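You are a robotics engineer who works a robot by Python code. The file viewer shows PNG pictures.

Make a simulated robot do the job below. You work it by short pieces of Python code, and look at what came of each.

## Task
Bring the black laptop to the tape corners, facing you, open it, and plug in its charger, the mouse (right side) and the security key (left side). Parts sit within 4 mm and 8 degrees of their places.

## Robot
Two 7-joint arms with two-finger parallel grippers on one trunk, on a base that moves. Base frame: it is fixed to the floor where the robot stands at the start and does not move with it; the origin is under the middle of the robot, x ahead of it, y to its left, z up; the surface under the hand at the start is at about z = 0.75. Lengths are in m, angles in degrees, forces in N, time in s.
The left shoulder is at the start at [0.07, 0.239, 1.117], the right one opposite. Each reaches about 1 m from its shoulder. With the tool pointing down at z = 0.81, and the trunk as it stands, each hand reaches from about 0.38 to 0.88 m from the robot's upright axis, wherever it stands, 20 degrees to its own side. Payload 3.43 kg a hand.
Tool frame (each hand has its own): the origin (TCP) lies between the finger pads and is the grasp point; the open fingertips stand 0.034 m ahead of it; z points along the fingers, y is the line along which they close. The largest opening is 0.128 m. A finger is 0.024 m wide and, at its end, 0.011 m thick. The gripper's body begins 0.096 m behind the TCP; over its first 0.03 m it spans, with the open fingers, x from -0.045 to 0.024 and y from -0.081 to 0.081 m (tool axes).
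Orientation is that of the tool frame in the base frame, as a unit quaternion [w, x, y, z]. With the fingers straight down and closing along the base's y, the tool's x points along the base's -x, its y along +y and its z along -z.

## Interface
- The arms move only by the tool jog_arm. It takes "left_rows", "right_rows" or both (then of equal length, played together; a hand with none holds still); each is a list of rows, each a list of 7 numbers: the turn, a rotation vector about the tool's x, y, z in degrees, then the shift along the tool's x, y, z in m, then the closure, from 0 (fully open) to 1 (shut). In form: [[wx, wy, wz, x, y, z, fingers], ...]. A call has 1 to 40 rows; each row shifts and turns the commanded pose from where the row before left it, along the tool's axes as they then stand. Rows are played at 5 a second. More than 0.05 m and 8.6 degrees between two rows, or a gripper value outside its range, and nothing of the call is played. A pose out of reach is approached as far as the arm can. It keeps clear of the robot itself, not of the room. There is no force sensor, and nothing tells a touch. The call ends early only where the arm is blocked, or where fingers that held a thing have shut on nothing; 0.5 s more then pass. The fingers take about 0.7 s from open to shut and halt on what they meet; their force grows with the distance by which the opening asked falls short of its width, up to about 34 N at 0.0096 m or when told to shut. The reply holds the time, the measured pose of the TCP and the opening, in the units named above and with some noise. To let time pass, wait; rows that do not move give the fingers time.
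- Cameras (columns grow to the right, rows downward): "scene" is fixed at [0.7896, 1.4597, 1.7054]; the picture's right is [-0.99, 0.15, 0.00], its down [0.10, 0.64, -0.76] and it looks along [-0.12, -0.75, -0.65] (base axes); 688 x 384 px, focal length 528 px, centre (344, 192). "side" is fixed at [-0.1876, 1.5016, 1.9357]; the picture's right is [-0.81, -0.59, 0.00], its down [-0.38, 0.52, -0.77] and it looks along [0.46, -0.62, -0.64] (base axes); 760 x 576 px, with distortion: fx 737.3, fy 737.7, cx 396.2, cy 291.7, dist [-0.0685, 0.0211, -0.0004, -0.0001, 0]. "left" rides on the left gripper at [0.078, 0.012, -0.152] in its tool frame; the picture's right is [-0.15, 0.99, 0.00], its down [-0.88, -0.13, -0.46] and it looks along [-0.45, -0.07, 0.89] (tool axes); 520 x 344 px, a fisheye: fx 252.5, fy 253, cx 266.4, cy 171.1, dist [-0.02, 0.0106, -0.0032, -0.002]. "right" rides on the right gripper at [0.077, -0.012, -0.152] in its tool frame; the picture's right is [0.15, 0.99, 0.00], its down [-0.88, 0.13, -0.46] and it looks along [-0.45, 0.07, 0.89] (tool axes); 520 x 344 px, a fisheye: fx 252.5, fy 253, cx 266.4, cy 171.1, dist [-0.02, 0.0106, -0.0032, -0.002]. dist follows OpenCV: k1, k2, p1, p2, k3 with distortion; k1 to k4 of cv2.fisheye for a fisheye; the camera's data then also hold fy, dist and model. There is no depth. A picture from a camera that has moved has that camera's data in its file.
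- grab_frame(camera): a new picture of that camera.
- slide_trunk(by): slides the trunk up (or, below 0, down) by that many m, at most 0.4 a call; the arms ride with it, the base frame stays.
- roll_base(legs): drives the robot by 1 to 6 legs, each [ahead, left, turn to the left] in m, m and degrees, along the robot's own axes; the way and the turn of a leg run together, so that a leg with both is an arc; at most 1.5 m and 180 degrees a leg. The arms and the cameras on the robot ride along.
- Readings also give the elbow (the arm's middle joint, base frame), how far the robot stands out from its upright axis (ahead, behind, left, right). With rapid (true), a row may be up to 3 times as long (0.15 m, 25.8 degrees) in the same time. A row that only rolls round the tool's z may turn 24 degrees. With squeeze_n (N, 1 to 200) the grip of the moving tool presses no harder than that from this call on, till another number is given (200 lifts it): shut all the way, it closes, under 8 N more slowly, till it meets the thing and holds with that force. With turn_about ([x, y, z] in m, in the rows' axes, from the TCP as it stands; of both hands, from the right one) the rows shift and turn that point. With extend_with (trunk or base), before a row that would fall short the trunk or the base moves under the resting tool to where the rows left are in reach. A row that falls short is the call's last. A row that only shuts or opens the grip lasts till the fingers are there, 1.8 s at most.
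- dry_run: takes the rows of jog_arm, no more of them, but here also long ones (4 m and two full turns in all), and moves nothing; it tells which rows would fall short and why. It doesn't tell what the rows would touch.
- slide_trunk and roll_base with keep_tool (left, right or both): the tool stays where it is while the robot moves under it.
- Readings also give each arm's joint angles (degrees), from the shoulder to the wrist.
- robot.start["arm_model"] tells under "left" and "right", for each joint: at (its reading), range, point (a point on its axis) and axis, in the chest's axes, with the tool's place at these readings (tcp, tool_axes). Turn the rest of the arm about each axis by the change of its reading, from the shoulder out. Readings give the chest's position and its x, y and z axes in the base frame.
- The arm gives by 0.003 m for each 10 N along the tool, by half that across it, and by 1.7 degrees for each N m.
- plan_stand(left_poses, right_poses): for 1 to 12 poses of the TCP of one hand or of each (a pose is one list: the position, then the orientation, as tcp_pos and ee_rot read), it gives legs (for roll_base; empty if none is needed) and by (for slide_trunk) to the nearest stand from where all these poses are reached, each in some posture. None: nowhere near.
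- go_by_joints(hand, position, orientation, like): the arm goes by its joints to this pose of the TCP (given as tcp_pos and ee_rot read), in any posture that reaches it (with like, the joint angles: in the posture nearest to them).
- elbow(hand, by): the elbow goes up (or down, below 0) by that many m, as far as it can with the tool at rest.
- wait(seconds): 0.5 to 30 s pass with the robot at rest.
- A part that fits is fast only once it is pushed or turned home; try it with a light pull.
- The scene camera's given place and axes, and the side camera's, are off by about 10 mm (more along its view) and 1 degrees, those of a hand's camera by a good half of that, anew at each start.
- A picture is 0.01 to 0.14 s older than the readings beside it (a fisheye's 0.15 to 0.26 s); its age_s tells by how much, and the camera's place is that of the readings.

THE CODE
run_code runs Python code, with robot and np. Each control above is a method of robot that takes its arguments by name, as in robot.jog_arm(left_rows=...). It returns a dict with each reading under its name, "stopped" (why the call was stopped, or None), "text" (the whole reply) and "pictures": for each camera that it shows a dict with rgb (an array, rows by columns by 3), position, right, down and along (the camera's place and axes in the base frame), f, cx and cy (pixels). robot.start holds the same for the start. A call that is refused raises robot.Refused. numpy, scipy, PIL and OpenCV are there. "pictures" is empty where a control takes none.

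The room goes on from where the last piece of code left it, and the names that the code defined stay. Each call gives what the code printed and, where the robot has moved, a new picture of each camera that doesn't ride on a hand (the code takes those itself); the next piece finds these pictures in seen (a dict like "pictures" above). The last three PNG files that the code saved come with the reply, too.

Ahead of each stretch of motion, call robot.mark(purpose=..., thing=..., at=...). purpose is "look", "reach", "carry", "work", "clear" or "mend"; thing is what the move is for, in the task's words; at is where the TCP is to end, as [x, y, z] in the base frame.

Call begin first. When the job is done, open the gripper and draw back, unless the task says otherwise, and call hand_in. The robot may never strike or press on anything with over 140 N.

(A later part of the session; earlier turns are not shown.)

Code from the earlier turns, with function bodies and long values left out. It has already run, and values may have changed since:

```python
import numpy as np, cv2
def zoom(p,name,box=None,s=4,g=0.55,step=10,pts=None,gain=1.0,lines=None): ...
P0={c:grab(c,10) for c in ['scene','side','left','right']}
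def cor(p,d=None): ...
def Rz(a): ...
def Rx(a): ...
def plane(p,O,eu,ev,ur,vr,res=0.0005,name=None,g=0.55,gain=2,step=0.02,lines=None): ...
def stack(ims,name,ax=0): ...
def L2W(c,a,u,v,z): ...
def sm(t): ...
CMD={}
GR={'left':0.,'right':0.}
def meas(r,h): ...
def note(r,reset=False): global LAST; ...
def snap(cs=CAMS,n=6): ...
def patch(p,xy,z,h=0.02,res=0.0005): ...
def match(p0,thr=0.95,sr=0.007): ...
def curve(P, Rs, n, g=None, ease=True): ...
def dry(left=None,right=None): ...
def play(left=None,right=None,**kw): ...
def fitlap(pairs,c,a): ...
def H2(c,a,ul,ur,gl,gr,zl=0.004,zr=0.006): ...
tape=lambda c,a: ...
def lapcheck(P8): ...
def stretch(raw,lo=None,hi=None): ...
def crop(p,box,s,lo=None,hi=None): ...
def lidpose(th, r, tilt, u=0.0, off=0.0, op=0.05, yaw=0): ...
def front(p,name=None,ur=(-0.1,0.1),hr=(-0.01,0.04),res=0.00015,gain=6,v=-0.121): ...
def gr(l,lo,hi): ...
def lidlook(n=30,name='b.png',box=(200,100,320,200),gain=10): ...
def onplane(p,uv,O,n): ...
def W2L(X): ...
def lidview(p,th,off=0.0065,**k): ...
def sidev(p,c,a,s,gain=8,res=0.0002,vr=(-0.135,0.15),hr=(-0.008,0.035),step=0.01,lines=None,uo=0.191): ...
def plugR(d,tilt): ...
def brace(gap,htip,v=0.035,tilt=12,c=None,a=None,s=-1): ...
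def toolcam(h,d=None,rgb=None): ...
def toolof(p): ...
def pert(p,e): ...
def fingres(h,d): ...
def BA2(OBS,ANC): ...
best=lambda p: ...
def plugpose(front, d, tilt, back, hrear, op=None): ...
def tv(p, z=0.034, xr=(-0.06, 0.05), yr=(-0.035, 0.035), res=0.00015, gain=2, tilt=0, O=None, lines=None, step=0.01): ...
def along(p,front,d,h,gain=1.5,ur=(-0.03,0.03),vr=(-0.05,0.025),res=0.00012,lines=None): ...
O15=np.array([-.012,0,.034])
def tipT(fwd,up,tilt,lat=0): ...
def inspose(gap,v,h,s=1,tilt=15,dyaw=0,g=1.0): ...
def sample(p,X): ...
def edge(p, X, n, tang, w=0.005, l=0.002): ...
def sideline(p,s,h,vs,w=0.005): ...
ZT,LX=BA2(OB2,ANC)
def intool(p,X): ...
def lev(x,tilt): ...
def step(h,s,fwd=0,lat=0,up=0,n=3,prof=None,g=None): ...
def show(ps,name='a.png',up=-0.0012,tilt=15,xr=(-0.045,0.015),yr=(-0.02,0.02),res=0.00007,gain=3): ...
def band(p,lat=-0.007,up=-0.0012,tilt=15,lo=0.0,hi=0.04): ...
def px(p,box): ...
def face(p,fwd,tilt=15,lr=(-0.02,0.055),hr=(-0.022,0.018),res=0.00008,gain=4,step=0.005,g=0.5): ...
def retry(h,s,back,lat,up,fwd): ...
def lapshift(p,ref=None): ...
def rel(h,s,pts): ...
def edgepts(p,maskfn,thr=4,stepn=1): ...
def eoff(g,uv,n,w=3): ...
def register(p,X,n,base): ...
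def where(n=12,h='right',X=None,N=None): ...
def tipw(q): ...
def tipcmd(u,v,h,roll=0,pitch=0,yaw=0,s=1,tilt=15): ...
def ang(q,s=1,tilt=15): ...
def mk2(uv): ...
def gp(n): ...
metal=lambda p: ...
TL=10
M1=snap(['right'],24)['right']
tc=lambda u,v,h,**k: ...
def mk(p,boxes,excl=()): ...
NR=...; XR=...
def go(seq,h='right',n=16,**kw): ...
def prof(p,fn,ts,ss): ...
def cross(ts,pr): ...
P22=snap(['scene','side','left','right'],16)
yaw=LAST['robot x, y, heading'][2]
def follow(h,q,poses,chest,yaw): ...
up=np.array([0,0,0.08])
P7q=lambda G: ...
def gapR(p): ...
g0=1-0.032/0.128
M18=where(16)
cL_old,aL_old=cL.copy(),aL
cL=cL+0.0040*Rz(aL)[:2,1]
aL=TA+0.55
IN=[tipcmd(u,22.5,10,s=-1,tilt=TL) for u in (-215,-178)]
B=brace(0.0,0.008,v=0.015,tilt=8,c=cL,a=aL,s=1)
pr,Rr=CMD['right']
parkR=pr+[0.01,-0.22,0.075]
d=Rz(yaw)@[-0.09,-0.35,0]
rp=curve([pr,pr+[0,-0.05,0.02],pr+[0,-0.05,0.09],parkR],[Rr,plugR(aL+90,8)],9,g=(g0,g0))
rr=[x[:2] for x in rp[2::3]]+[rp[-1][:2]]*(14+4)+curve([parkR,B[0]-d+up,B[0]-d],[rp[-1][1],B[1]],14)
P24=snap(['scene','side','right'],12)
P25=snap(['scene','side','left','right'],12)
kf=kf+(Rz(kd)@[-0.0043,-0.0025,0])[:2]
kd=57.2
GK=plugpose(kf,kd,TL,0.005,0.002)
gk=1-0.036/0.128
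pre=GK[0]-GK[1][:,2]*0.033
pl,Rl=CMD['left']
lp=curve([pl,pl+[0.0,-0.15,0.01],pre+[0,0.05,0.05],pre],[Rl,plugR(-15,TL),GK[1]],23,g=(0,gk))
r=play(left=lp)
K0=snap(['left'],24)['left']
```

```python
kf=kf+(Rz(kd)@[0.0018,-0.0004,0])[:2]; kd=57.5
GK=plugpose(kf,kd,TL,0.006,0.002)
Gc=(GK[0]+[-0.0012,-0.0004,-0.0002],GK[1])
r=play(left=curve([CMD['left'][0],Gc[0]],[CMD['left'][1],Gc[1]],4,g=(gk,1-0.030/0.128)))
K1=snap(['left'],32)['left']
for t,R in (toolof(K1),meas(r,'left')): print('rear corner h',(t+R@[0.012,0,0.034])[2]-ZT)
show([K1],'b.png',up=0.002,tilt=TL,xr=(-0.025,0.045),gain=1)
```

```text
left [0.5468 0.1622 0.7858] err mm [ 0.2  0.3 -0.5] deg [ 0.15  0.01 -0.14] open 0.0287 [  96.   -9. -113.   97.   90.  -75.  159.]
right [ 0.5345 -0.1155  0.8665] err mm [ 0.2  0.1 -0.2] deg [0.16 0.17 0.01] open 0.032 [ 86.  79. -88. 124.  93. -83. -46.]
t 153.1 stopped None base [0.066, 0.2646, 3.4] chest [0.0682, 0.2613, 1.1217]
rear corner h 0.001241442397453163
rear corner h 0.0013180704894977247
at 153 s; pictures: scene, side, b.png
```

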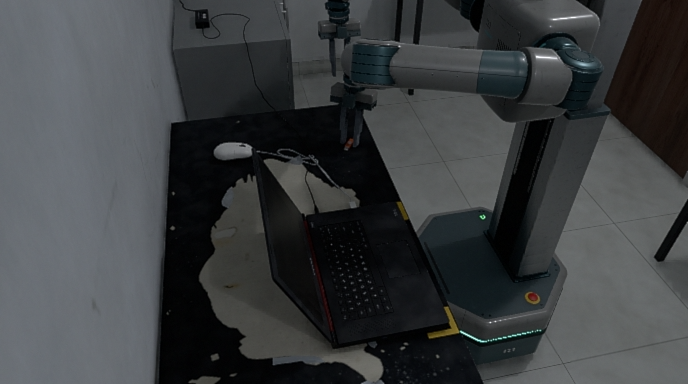

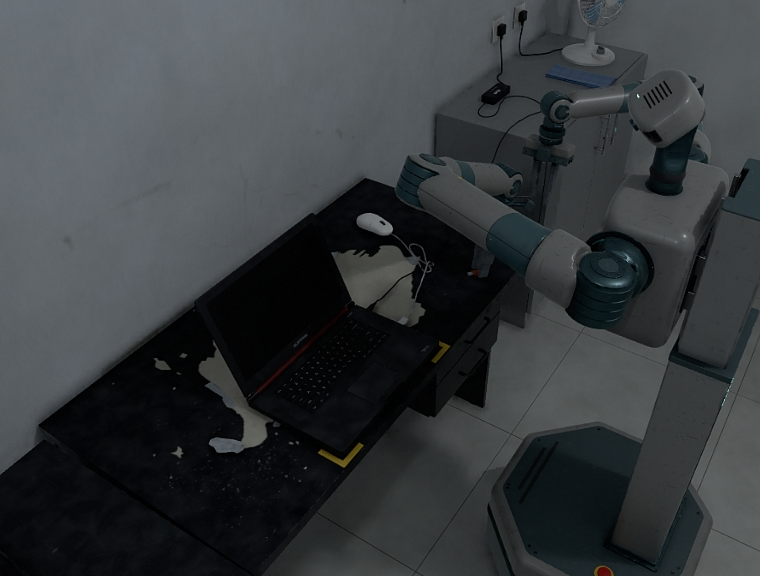

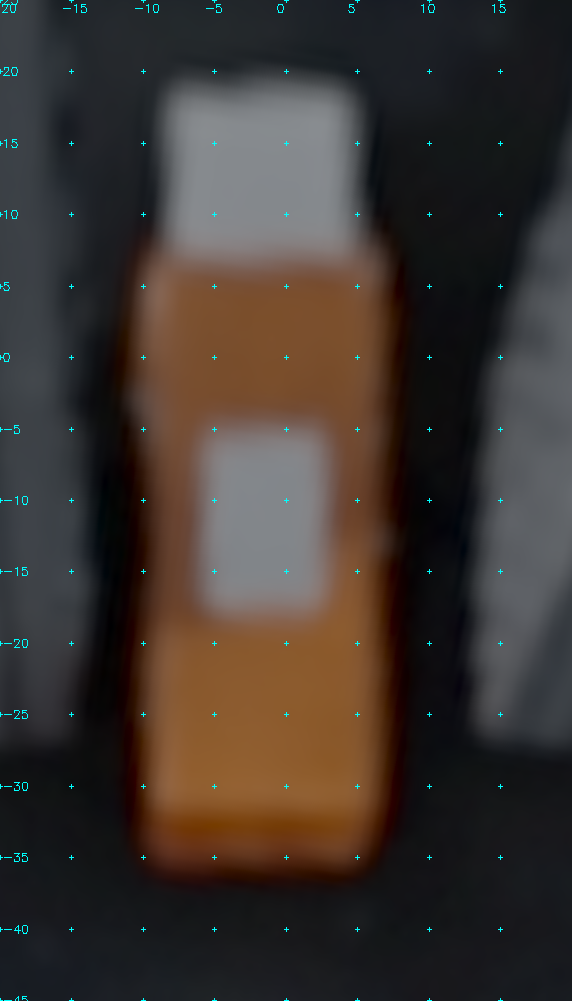

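```python
p,R=CMD['left']; p=p+Rz(kd)@[0,0.0009,0.0002]
r=play(left=[(p,R,1-0.023/0.128),(p,R,1.0)])
K2=snap(['left'],32)['left']
for t,R in (toolof(K2),meas(r,'left')): print('rear corner h',(t+R@[0.012,0,0.034])[2]-ZT, 'tilt',np.degrees(np.arcsin(-R[2,0])),'roll',np.degrees(np.arcsin(R[2,1])))
show([K1,K2],'b.png',up=0.002,tilt=TL,xr=(-0.025,0.045),gain=1.3)
def kmeas(p,up=0.0007):
    ts=np.arange(15,26,0.1); f=cross(ts,prof(p,lambda t,s:tipT(t,up,TL,s),ts,np.linspace(-4,3,15)))
    ts=np.arange(-11,-3,0.1); l=cross(ts,prof(p,lambda t,s:tipT(s,up,TL,t),ts,np.linspace(10,17,15)))
    ts=np.arange(2,9,0.1); r=cross(ts,prof(p,lambda t,s:tipT(s,up,TL,t),ts,np.linspace(10,17,15)))
    print('front',f,'left',l,'right',r,'w',round(r-l,2))
kmeas(K1); kmeas(K2)
```

```text
left [0.5487 0.1626 0.7857] err mm [ 2.8  0.2 -0.8] deg [ 0.25  0.07 -0.13] open 0.0148 [  96.   -9. -113.   97.   90.  -75.  159.]
right [ 0.5346 -0.1155  0.8666] err mm [ 0.3  0.1 -0.1] deg [ 0.16  0.01 -0.  ] open 0.032 [ 86.  79. -88. 124.  93. -83. -46.]
t 154.1 stopped None base [0.066, 0.2646, 3.4] chest [0.0682, 0.2613, 1.1217]
rear corner h 0.001251382731240036 tilt 10.123356196861513 roll 0.30362920259905957
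rear corner h 0.0012126531097746973 tilt 10.172961058102203 roll 0.18903388278992067
front 19.76 left -8.07 right 4.79 w 12.86
front 20.08 left -4.56 right 6.49 w 11.05
at 154 s; pictures: scene, side, b.png
```

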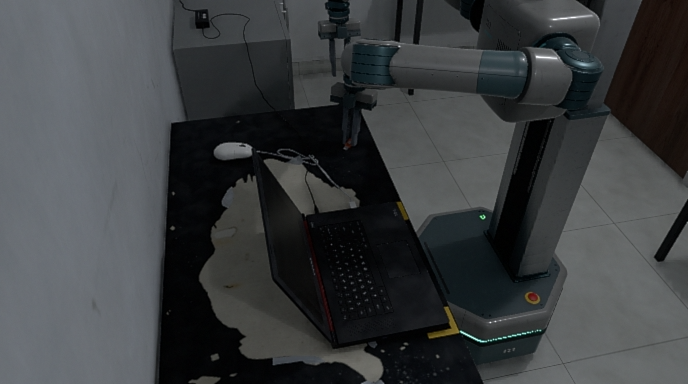

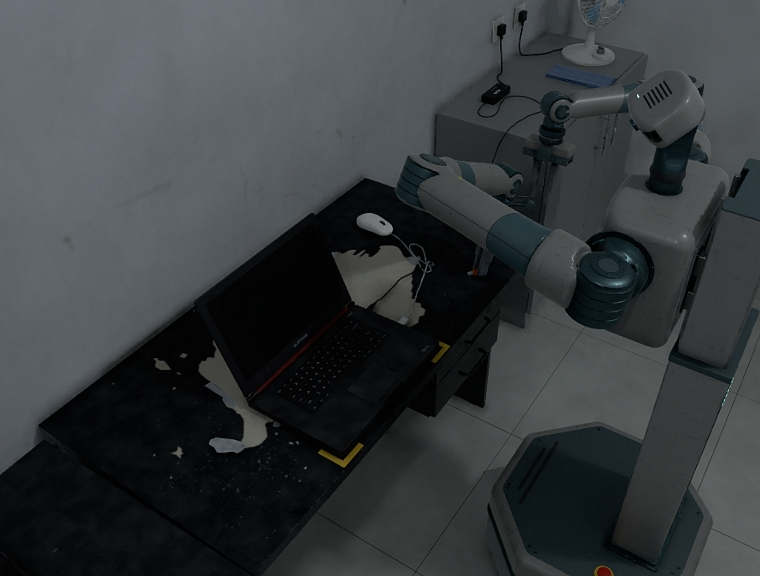

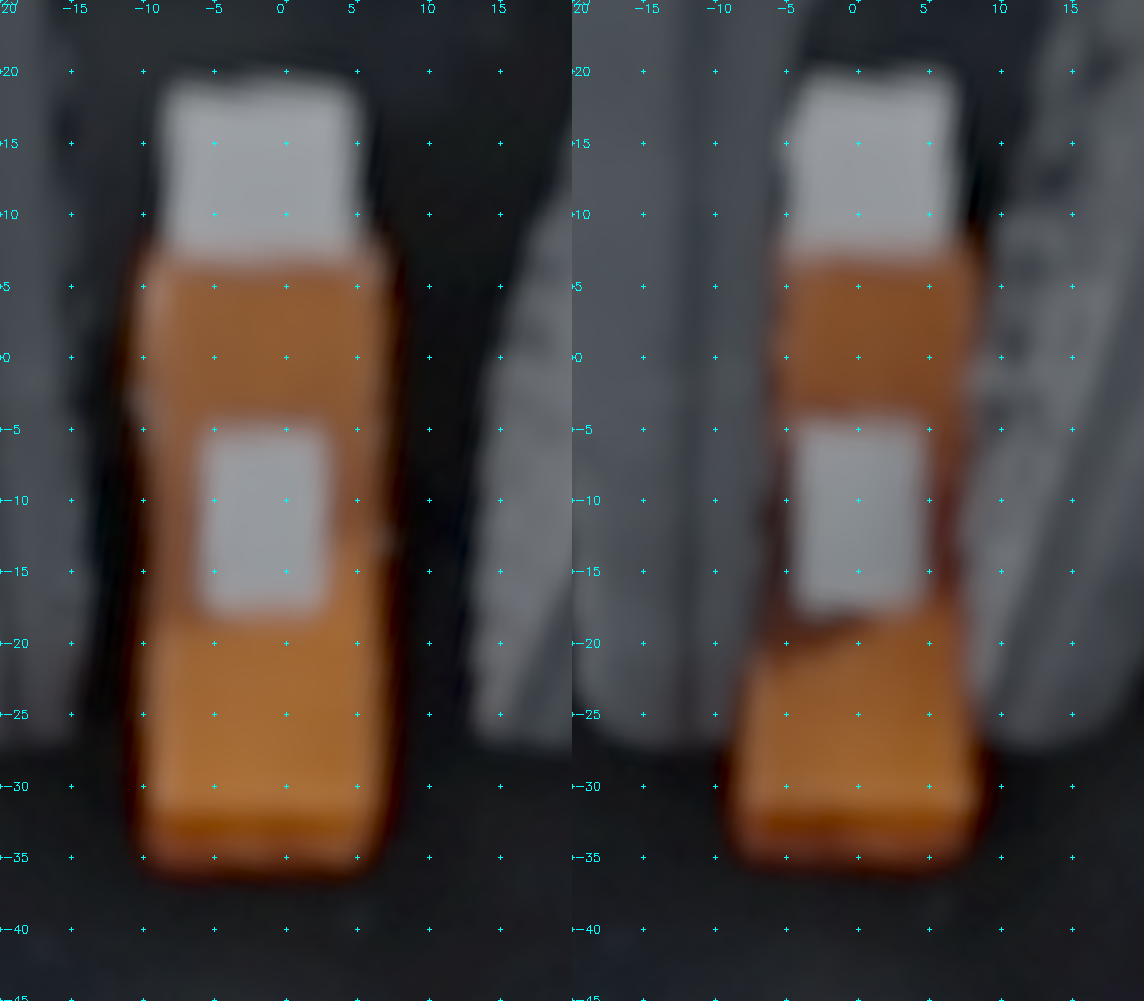

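```python
ts=np.arange(-9,-3,0.1); l=cross(ts,prof(M1,lambda t,s:tipT(s,-0.00025,TL,t),ts,np.linspace(6,12,15))); ts=np.arange(3,9,0.1); print('mouse shell',l,cross(ts,prof(M1,lambda t,s:tipT(s,-0.00025,TL,t),ts,np.linspace(6,12,15))))
t,R=toolof(M18); print('right face',W2L(t+R@O15)*1000,W2L(np.array([0.5919,0.4484,0.7915])+R@O15)*1000)
TIP=tipT(0.0195,-0.00165,TL,0.00006)
tk=lambda u,v,h,**k: tipcmd(u,v,h,s=-1,tilt=TL,**k)
p0,R0=CMD['left']; E=tk(-200,23.8,10.5)
lp=curve([p0,p0+[0,0.0,0.11],[0.52,0.55,0.86],E[0]+[-0.01,0.09,0.13],E[0]+[0,0.04,0.005],E[0]],[R0,plugR(-15,TL),E[1]],30)
B=brace(0.004,0.010,v=0.015,tilt=8,c=cL,a=aL,s=1); gb=1-0.083/0.128
pr,Rr=CMD['right']
rp=[(pr,Rr,GR['right'])]*7+curve([pr,pr+[0.03,0.25,0.0],B[0]+[0,-0.025,0.08],B[0]],[Rr,B[1]],23,g=(GR['right'],gb))
dry(left=lp,right=rp)
for a,b in zip(lp,rp): print(np.round(W2L(a[0]+a[1]@TIP)[0]*1000),round(np.degrees(np.arctan2(-a[1][1,0],-a[1][0,0]))),np.round(W2L(b[0]+b[1]@O15)[0]*1000))
```

```text
mouse shell -6.46 5.76
right face [[189.0558  -6.1507  11.6772]] [[189.9773  -4.4944  11.378 ]]
left_rows 30 max deg 6.4 max m 0.0598
right_rows 30 max deg 0.02 max m 0.0401
every row is in reach
[460. -46.  12.] 56 [751. -98.  86.]
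[459. -44.  21.] 53 [751. -98.  86.]
[453. -43.  30.] 50 [751. -98.  86.]
[443. -41.  40.] 46 [751. -98.  86.]
[428. -39.  49.] 42 [751. -98.  86.]
[405. -36.  58.] 38 [751. -98.  86.]
[376. -33.  66.] 33 [751. -98.  86.]
[341. -29.  73.] 27 [737. -96.  86.]
[298. -25.  79.] 22 [718. -92.  86.]
[251. -20.  84.] 16 [694. -88.  86.]
[199. -14.  87.] 10 [666. -82.  86.]
[144.  -8.  90.] 4 [634. -76.  86.]
[89. -1. 91.] -2 [599. -69.  86.]
[34.  5. 91.] -9 [563. -61.  85.]
[-17.  12.  89.] -15 [524. -53.  84.]
[-65.  18.  86.] -21 [485. -45.  83.]
[-107.   23.   82.] -28 [446. -37.  82.]
[-142.   28.   76.] -34 [408. -29.  79.]
[-170.   32.   69.] -40 [372. -21.  76.]
[-192.   34.   61.] -46 [338. -14.  72.]
[-207.   36.   53.] -51 [307.  -7.  68.]
[-216.   36.   45.] -57 [281.  -2.  62.]
[-220.   36.   37.] -62 [258.   3.  56.]
[-221.   35.   30.] -67 [239.   7.  49.]
[-218.   33.   23.] -71 [224.  10.  41.]
[-215.   31.   18.] -75 [213.  12.  34.]
[-211.   29.   15.] -79 [205.  14.  27.]
[-206.   27.   12.] -82 [200.  14.  20.]
[-203.   25.   11.] -84 [197.  15.  14.]
[-200.   24.   10.] -86 [195.  15.  10.]
at 154 s; pictures: scene, side
```

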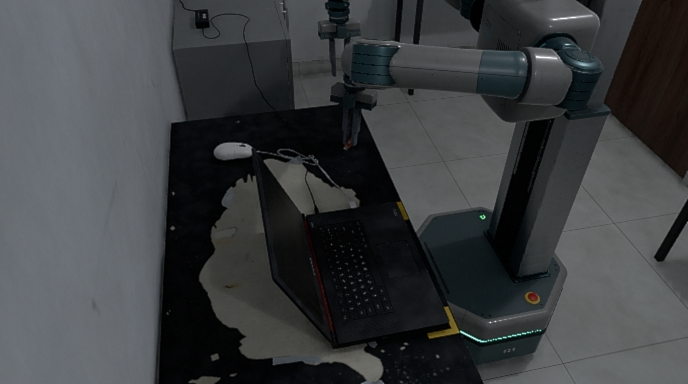

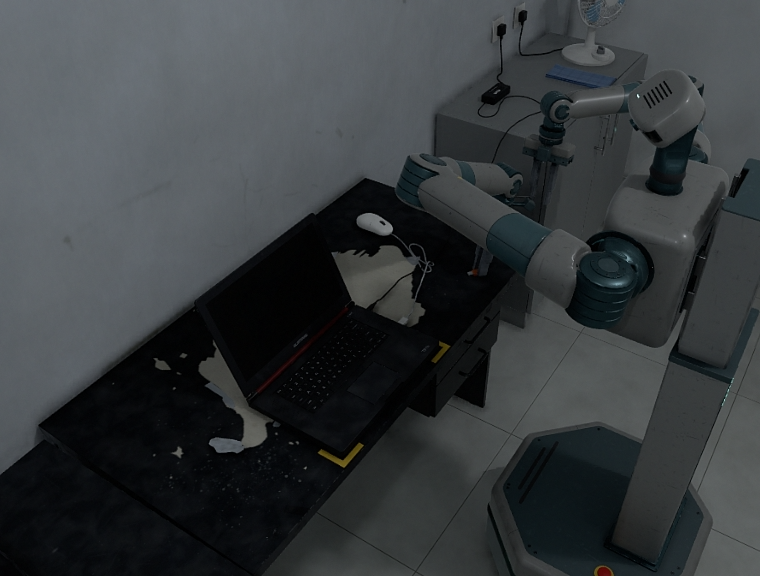

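```python
fine=curve([p0,p0+[0,0.0,0.11],[0.52,0.55,0.86],E[0]+[-0.01,0.09,0.13],E[0]+[0,0.04,0.005],E[0]],[R0,plugR(-15,TL),E[1]],600,ease=False)
n=31; tt=np.arange(1,n+1)/n; tt=0.75*tt+0.25*np.array([sm(x) for x in tt]); lp=[fine[int(round(x*600))-1] for x in tt]
rp=[(pr,Rr,GR['right'])]*7+curve([pr,pr+[0.03,0.25,0.0],B[0]+[0,-0.025,0.08],B[0]],[Rr,B[1]],n-7,g=(GR['right'],gb))
dry(left=lp,right=rp)
robot.mark(purpose='carry',thing='security key',at=[float(x) for x in E[0]])
r=play(left=lp,right=rp)
P26=snap(['scene','side','right'],12); K3=snap(['left'],48)['left']
print(tipw(K3)); ang(K3,s=-1,tilt=TL); kmeas(K3)
zoom(K3,'a.png',None,s=3,gain=2.5,step=40)
zoom(P26['right'],'b.png',(100,90,440,260),s=4,gain=2.5,step=20)
stack([face(K3,0.0195+0.0095,tilt=TL,lr=(-0.06,0.06),hr=(-0.016,0.014),gain=4)],'c.png')
```

```text
left_rows 31 max deg 5.32 max m 0.0507
right_rows 31 max deg 0.02 max m 0.0384
every row is in reach
Traceback (most recent call last):
  File "code128", line 6, in <module>
    r=play(left=lp,right=rp)
  File "code13", line 68, in play
    r=robot.jog_arm(**k,**kw)
Refused: row 13 steps farther than a row can; nothing moved
at 154 s; pictures: scene, side
```

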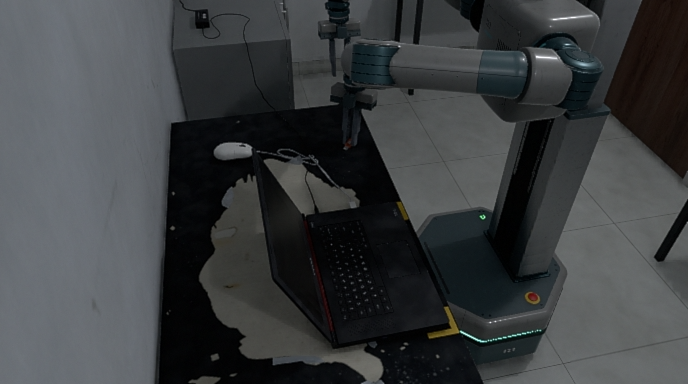

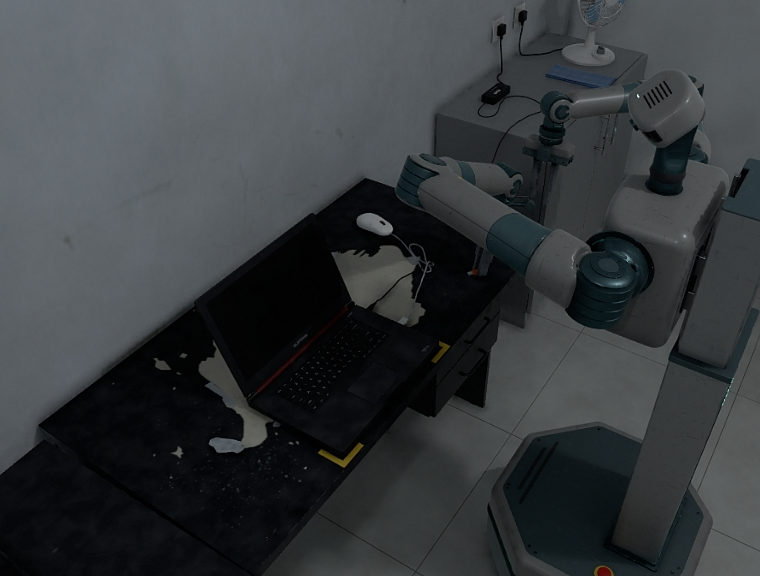

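```python
n=33; tt=np.arange(1,n+1)/n; tt=0.75*tt+0.25*np.array([sm(x) for x in tt]); lp=[fine[int(round(x*600))-1] for x in tt]
rp=[(pr,Rr,GR['right'])]*8+curve([pr,pr+[0.03,0.25,0.0],B[0]+[0,-0.025,0.08],B[0]],[Rr,B[1]],n-8,g=(GR['right'],gb))
robot.mark(purpose='carry',thing='security key',at=[float(x) for x in E[0]])
r=play(left=lp,right=rp)
P26=snap(['scene','side','right'],12); K3=snap(['left'],48)['left']
print(tipw(K3)); ang(K3,s=-1,tilt=TL); kmeas(K3)
zoom(K3,'a.png',None,s=3,gain=2.5,step=40)
zoom(P26['right'],'b.png',(100,90,440,260),s=4,gain=2.5,step=20)
stack([face(K3,0.0195+0.0095,tilt=TL,lr=(-0.06,0.06),hr=(-0.016,0.014),gain=4)],'c.png')
```

```text
left [0.5904 0.8943 0.7943] err mm [-0.6 -0.2  1.8] deg [-0.24  0.19  0.4 ] open 0.0148 [  99.   71. -118.   78.  108.  -71.  -87.]
right [0.6108 0.4464 0.7912] err mm [-0.5  0.3  0.3] deg [ 0.04 -0.18 -0.01] open 0.0813 [ 81.   2. -92.  87.  81. -78.  -5.]
t 162.0 stopped None base [0.066, 0.2646, 3.4] chest [0.0686, 0.2668, 1.1214]
[-199.83     23.3055   10.9398]
roll,pitch(down),yaw [-0.2  -0.15  0.42]
front 20.07 left -4.72 right 6.53 w 11.25
at 162 s; pictures: scene, side, a.png, b.png, c.png
```

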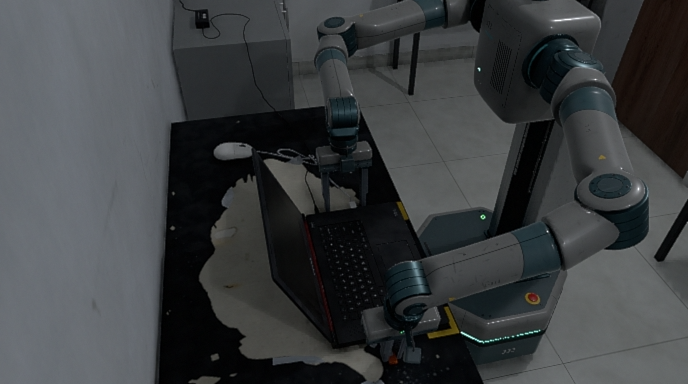

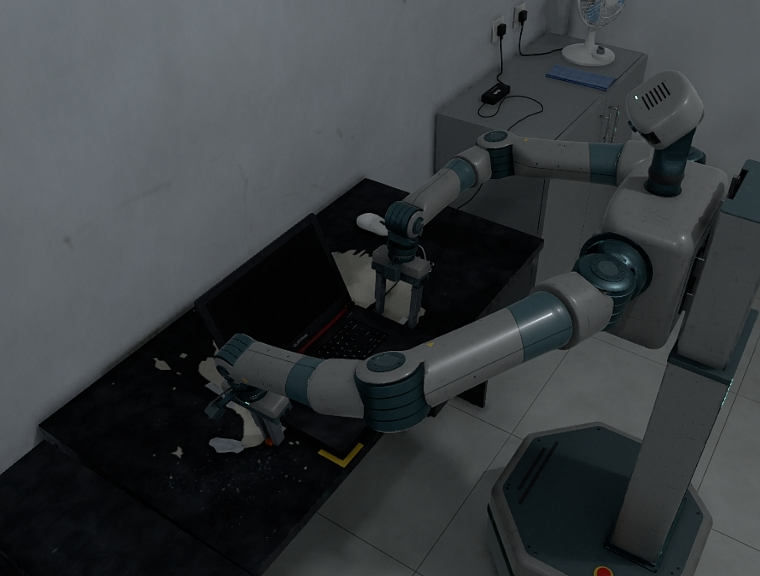

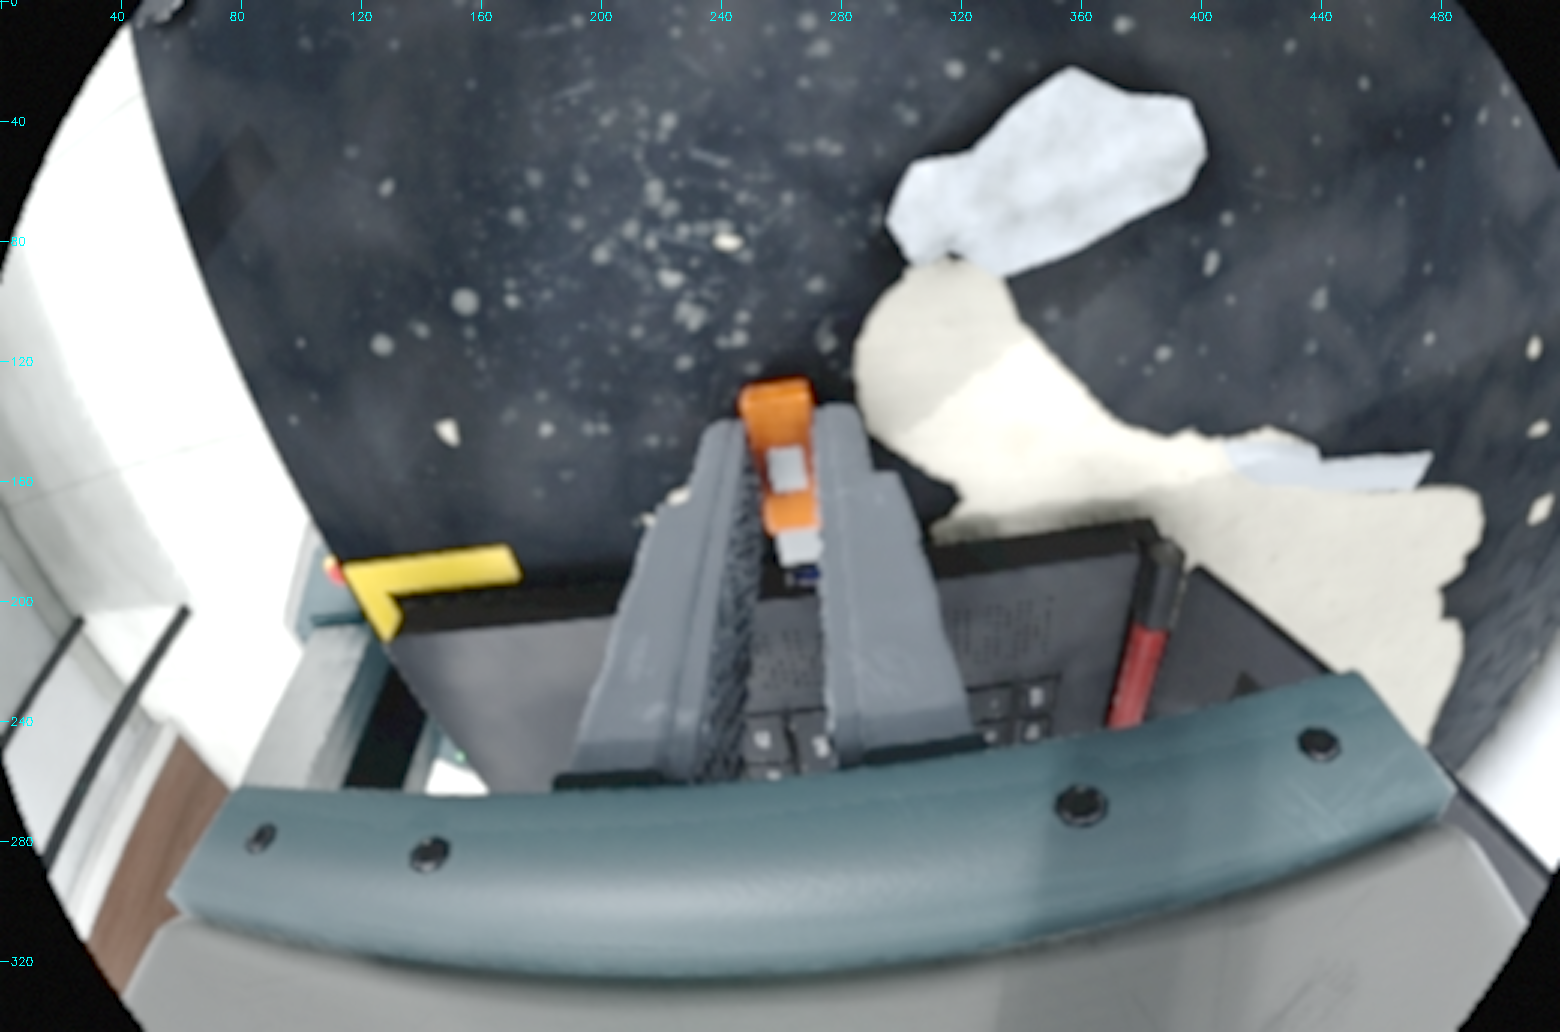

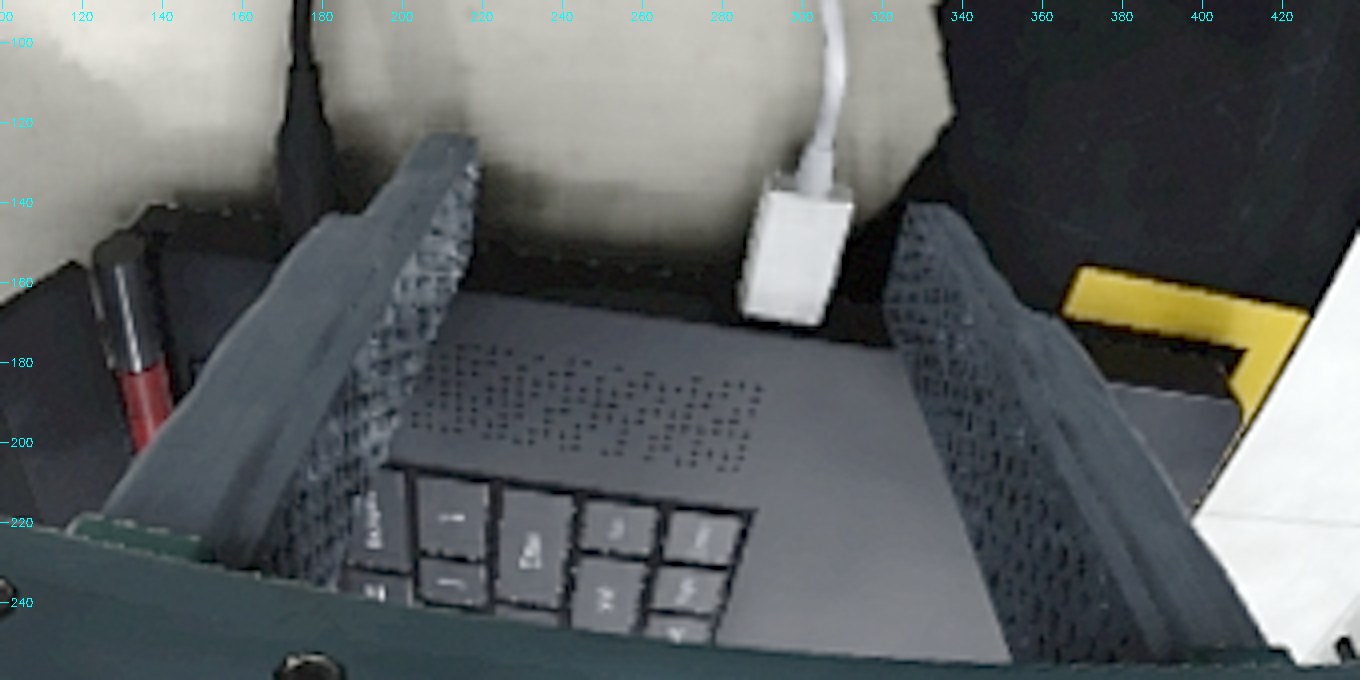

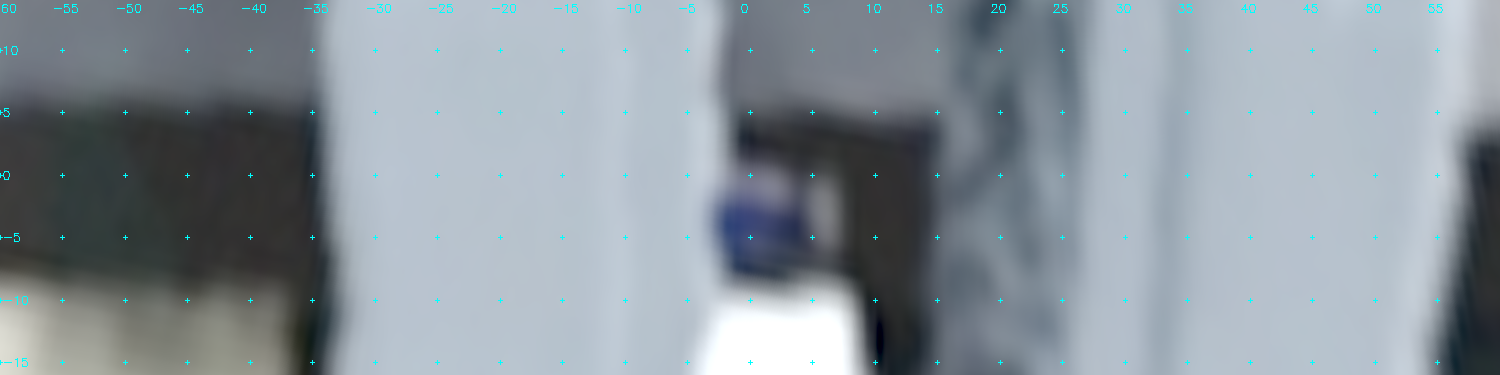

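```python
XM,NM=XR,NR
L_=W2L(XM)*1000; k=(np.abs(L_[:,2])<0.1)&~((L_[:,0]<193)&(L_[:,1]>-133)&(L_[:,1]<130)); XM,NM=XM[k],NM[k]
def oR(p):
    q,res,kk=register(p,XM,NM,p); t,R=toolof(q); print('O15',np.round(W2L(t+R@O15)[0]*1000,2),round(res,2),kk,end=' '); ang(q,tilt=8); return q
oR(M18); oR(P26['right'])
for p,tl,h in ((M18,10.5,11.5),(P26['right'],8,10.3)):
    ts=np.arange(-4,9,0.1); print('deck fwd',cross(ts,prof(p,lambda t,s:tipT(t,(18.5-h)/1000,tl,s),ts,np.linspace(9,14,8) if p is M18 else np.linspace(-8,0,8))))
XR,NR,uv=mk(K3,[(60,0,520,122,0),(40,10,200,178,0),(116,176,176,192,0),(300,122,520,168,0),(470,160,500,230,0)],[([(243,128),(272,124)],8)])
zoom(K3,'a.png',None,s=3,gain=2.5,step=0,pts=uv)
# deck texture: P22 (whole port visible) against K3
def deck(p,c,a): return plane(cor(p),L2W(c,a,-0.19,0,ZT+0.0185),Rz(a)[:,0],-Rz(a)[:,1],(-0.02,0.12),(-0.005,0.095),res=0.0001,gain=4,step=0.01)
d0=deck(P22['left'],cL_old,aL_old); d1=deck(K3,cL,aL)
stack([d0[1][::2,::2],d1[1][::2,::2]],'b.png',1)
stack([sidev(cor(P22['left']),cL_old,aL_old,-1,gain=5,res=0.00005,vr=(0.0,0.07),hr=(-0.0,0.022),uo=0.1903,step=0.005),sidev(cor(K3),cL,aL,-1,gain=5,res=0.00005,vr=(0.0,0.07),hr=(-0.0,0.022),uo=0.1903,step=0.005)],'c.png')
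```

```text
O15 [189.03  -6.16  11.46] 0.09 475 roll,pitch(down),yaw [ 0.17 -2.52  0.5 ]
O15 [190.68  12.56  10.74] 0.11 405 roll,pitch(down),yaw [ 0.01 -0.19  1.08]
deck fwd 1.76
deck fwd 3.23
at 162 s; pictures: a.png, b.png, c.png
```

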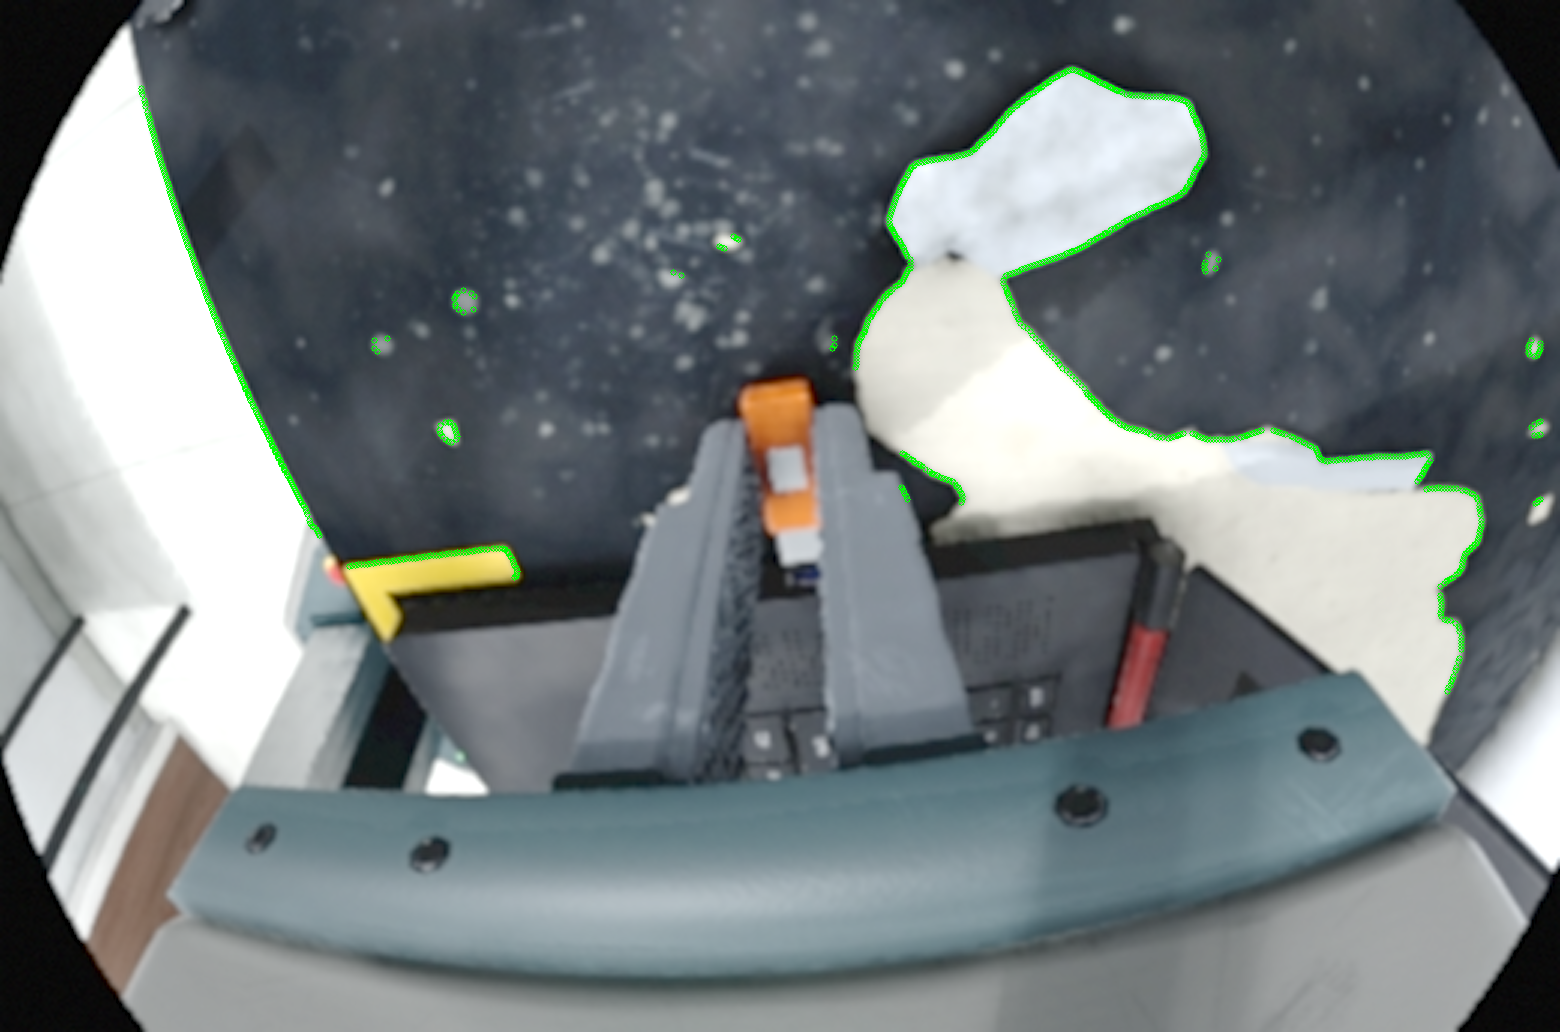

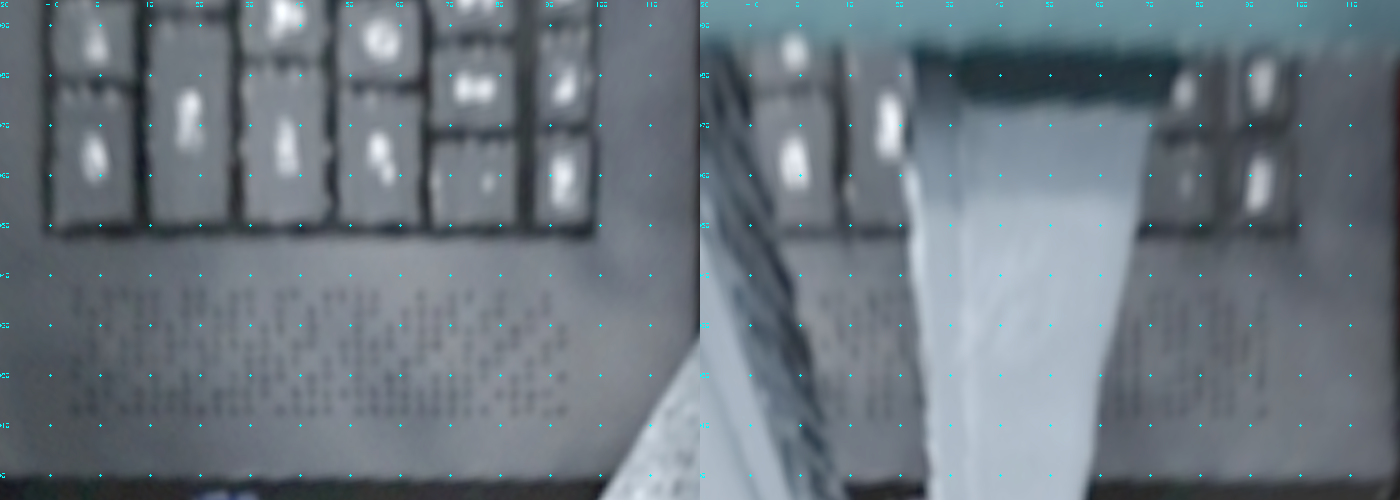

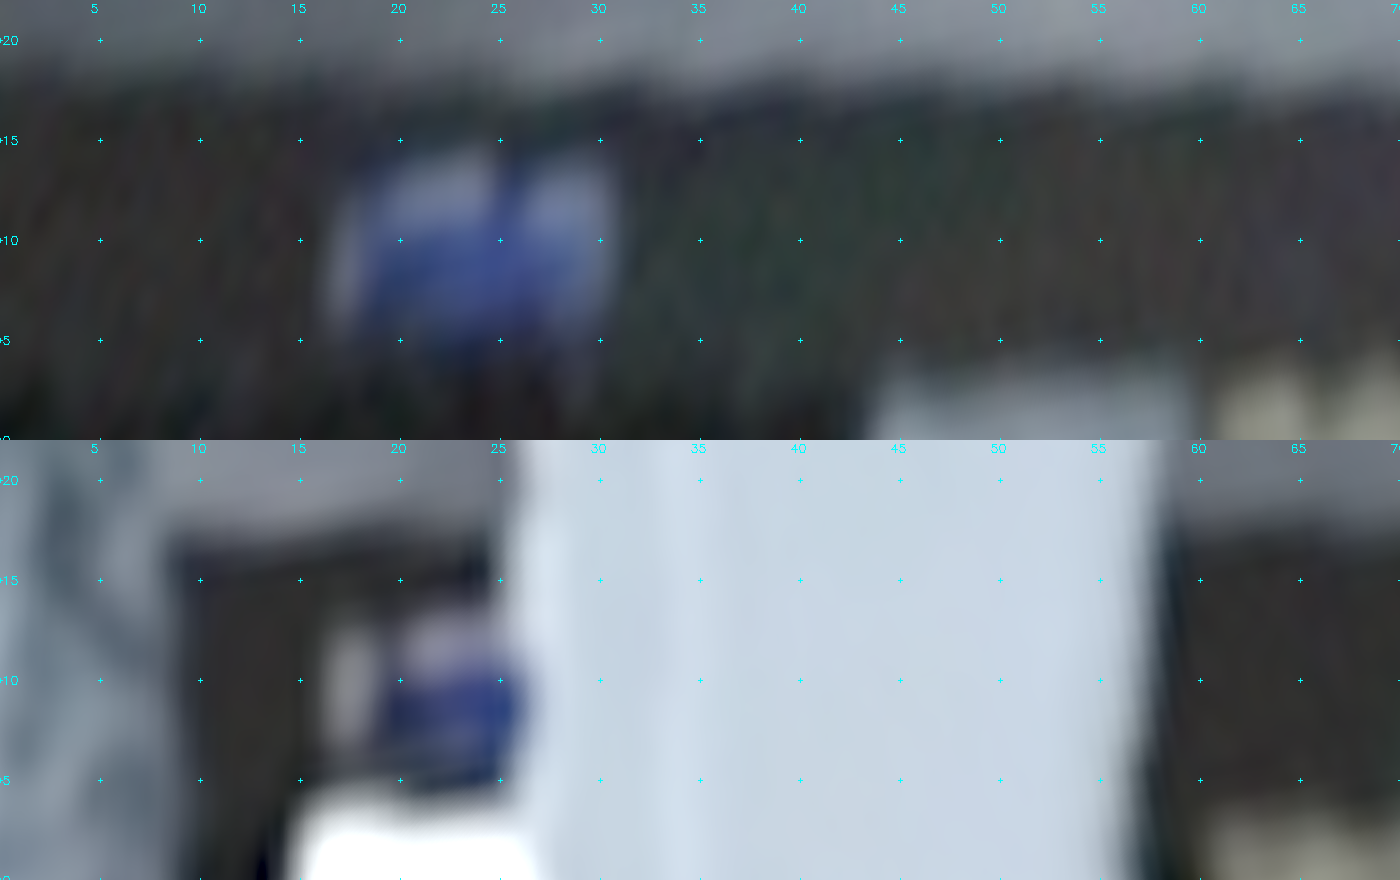

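```python
k=~((uv[:,0]<305)&(uv[:,1]>157)&(uv[:,0]>295)); XR,NR=XR[k],NR[k]
robot.mark(purpose='work',thing='security key',at=[float(x) for x in tk(-180,23.7,10.8)[0]])
rp=[brace(g,0.010,v=0.015,tilt=8,c=cL,a=aL,s=1) for g in (0.0032,0.0024,0.0018)]
rp=[(p,Rz(a)@R) for (p,R),a in zip(rp,(-0.4,-0.8,-0.9))]
r=play(left=[tk(-198,23.9,10.2,yaw=-0.4),tk(-195.5,24.0,10.1,yaw=-0.7,roll=0.2),tk(-193.5,24.0,10.1,yaw=-0.7,roll=0.2)],right=rp)
K4=where(32,'left'); ang(K4,s=-1,tilt=TL); oR(snap(['right'],12)['right'])
stack([sidev(cor(q),cL,aL,-1,gain=5,res=0.00005,vr=(0.0,0.07),hr=(-0.0,0.022),uo=0.1913,step=0.005) for q in (K3,K4)],'c.png')
```

```text
left [0.5913 0.8897 0.793 ] err mm [-0.6  1.6  0.9] deg [0.25 0.17 0.23] open 0.0148 [  99.   71. -118.   80.  107.  -70.  -87.]
right [0.611  0.4483 0.7912] err mm [-0.2  0.   0.3] deg [-0.05 -0.05  0.25] open 0.0813 [ 81.   1. -92.  86.  81. -79.  -4.]
t 163.0 stopped None base [0.066, 0.2646, 3.4] chest [0.0687, 0.2669, 1.1214]
tip u,v,h [-194.19   22.71   10.66] cmd [-193.5   24.    10.1] res 0.07 913
roll,pitch(down),yaw [ 0.14  0.18 -0.49]
O15 [190.42  13.43  11.26] 0.1 404 roll,pitch(down),yaw [ 0.11 -0.14  0.45]
at 163 s; pictures: scene, side, c.png
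```

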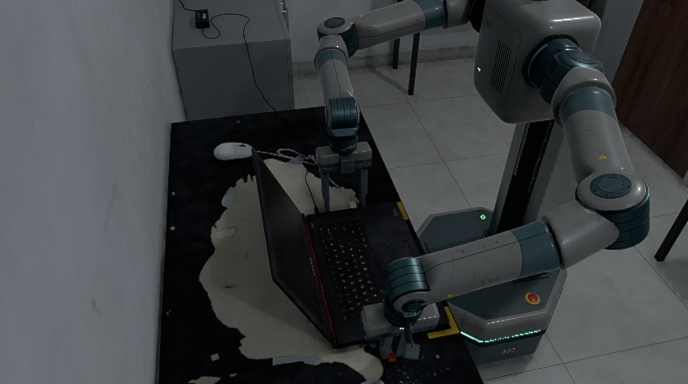

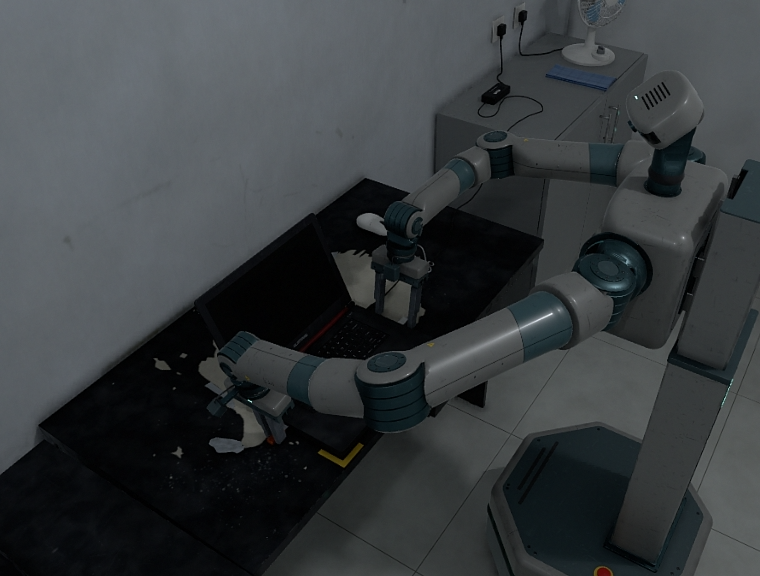

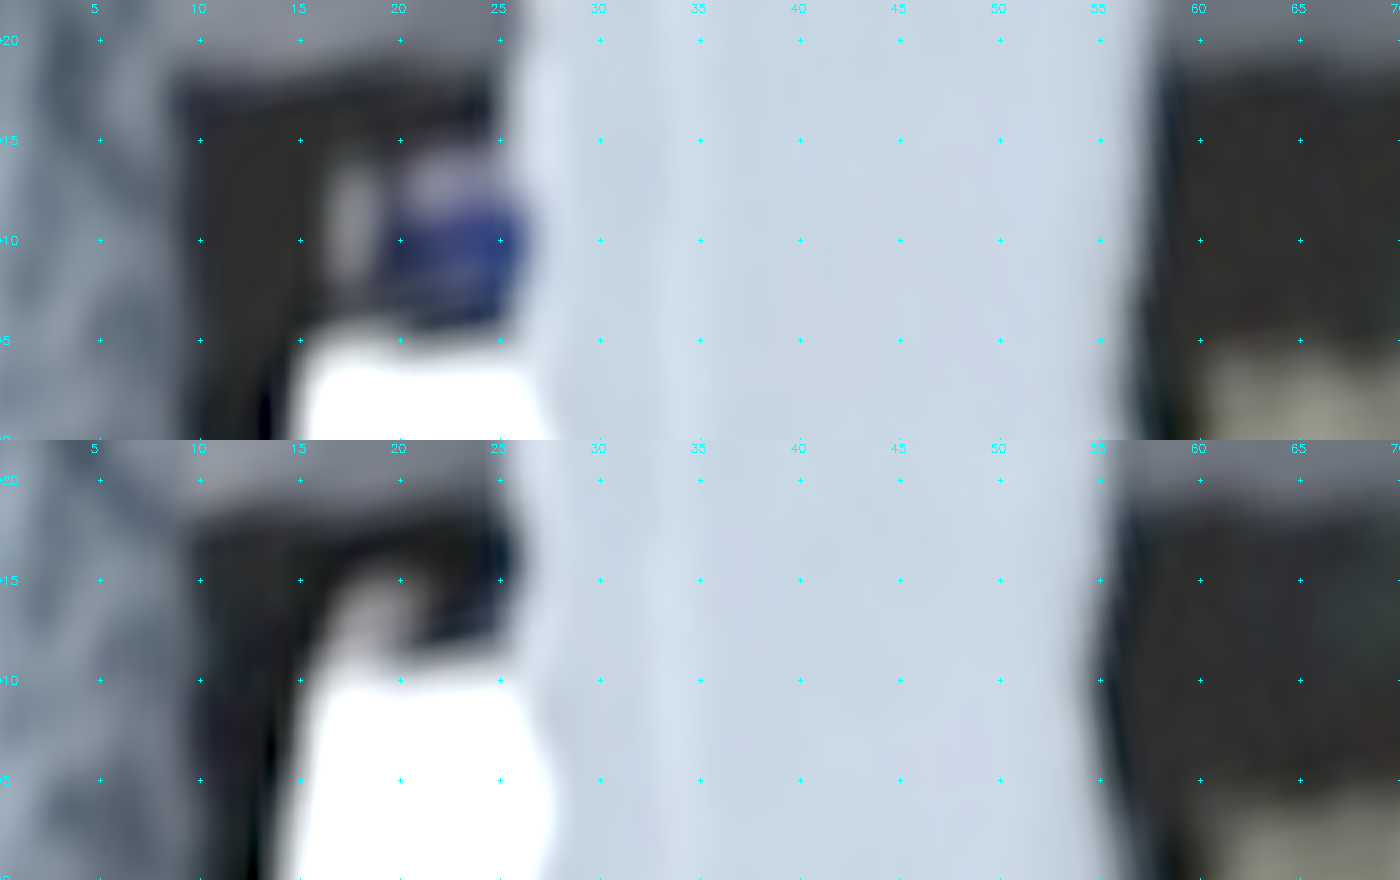

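```python
rp=[brace(g,0.010,v=0.015,tilt=8,c=cL,a=aL,s=1) for g in (0.0012,0.0008,0.0006)]
rp=[(p,Rz(-1.0)@R) for (p,R) in rp]
kw=dict(yaw=-0.7,roll=0.2)
r=play(left=[tk(-192.8,24.7,10.15,**kw),tk(-191.5,25.0,10.2,**kw),tk(-189.7,25.0,10.2,**kw)],right=rp)
K5=where(32,'left'); ang(K5,s=-1,tilt=TL); oR(snap(['right'],12)['right'])
stack([sidev(cor(q),cL,aL,-1,gain=g,res=0.00005,vr=(0.0,0.07),hr=(-0.0,0.022),uo=0.1913,step=0.005) for q,g in ((K5,5),(K5,2))],'c.png')
```

```text
left [0.5906 0.8855 0.7936] err mm [-2.6  1.2  1.4] deg [0.5  0.1  0.32] open 0.0148 [  99.   71. -118.   80.  106.  -70.  -86.]
right [0.6114 0.4491 0.7911] err mm [ 0.3 -0.3  0.2] deg [-0.38 -0.07  0.43] open 0.0813 [ 81.   1. -92.  86.  81. -79.  -4.]
t 163.8 stopped None base [0.066, 0.2646, 3.4] chest [0.0686, 0.2671, 1.1214]
tip u,v,h [-191.18   23.82   10.46] cmd [-189.7   25.    10.2] res 0.08 913
roll,pitch(down),yaw [ 0.07  0.33 -0.52]
O15 [189.11  13.41  11.31] 0.1 404 roll,pitch(down),yaw [0.11 0.02 0.32]
at 164 s; pictures: scene, side, c.png
```

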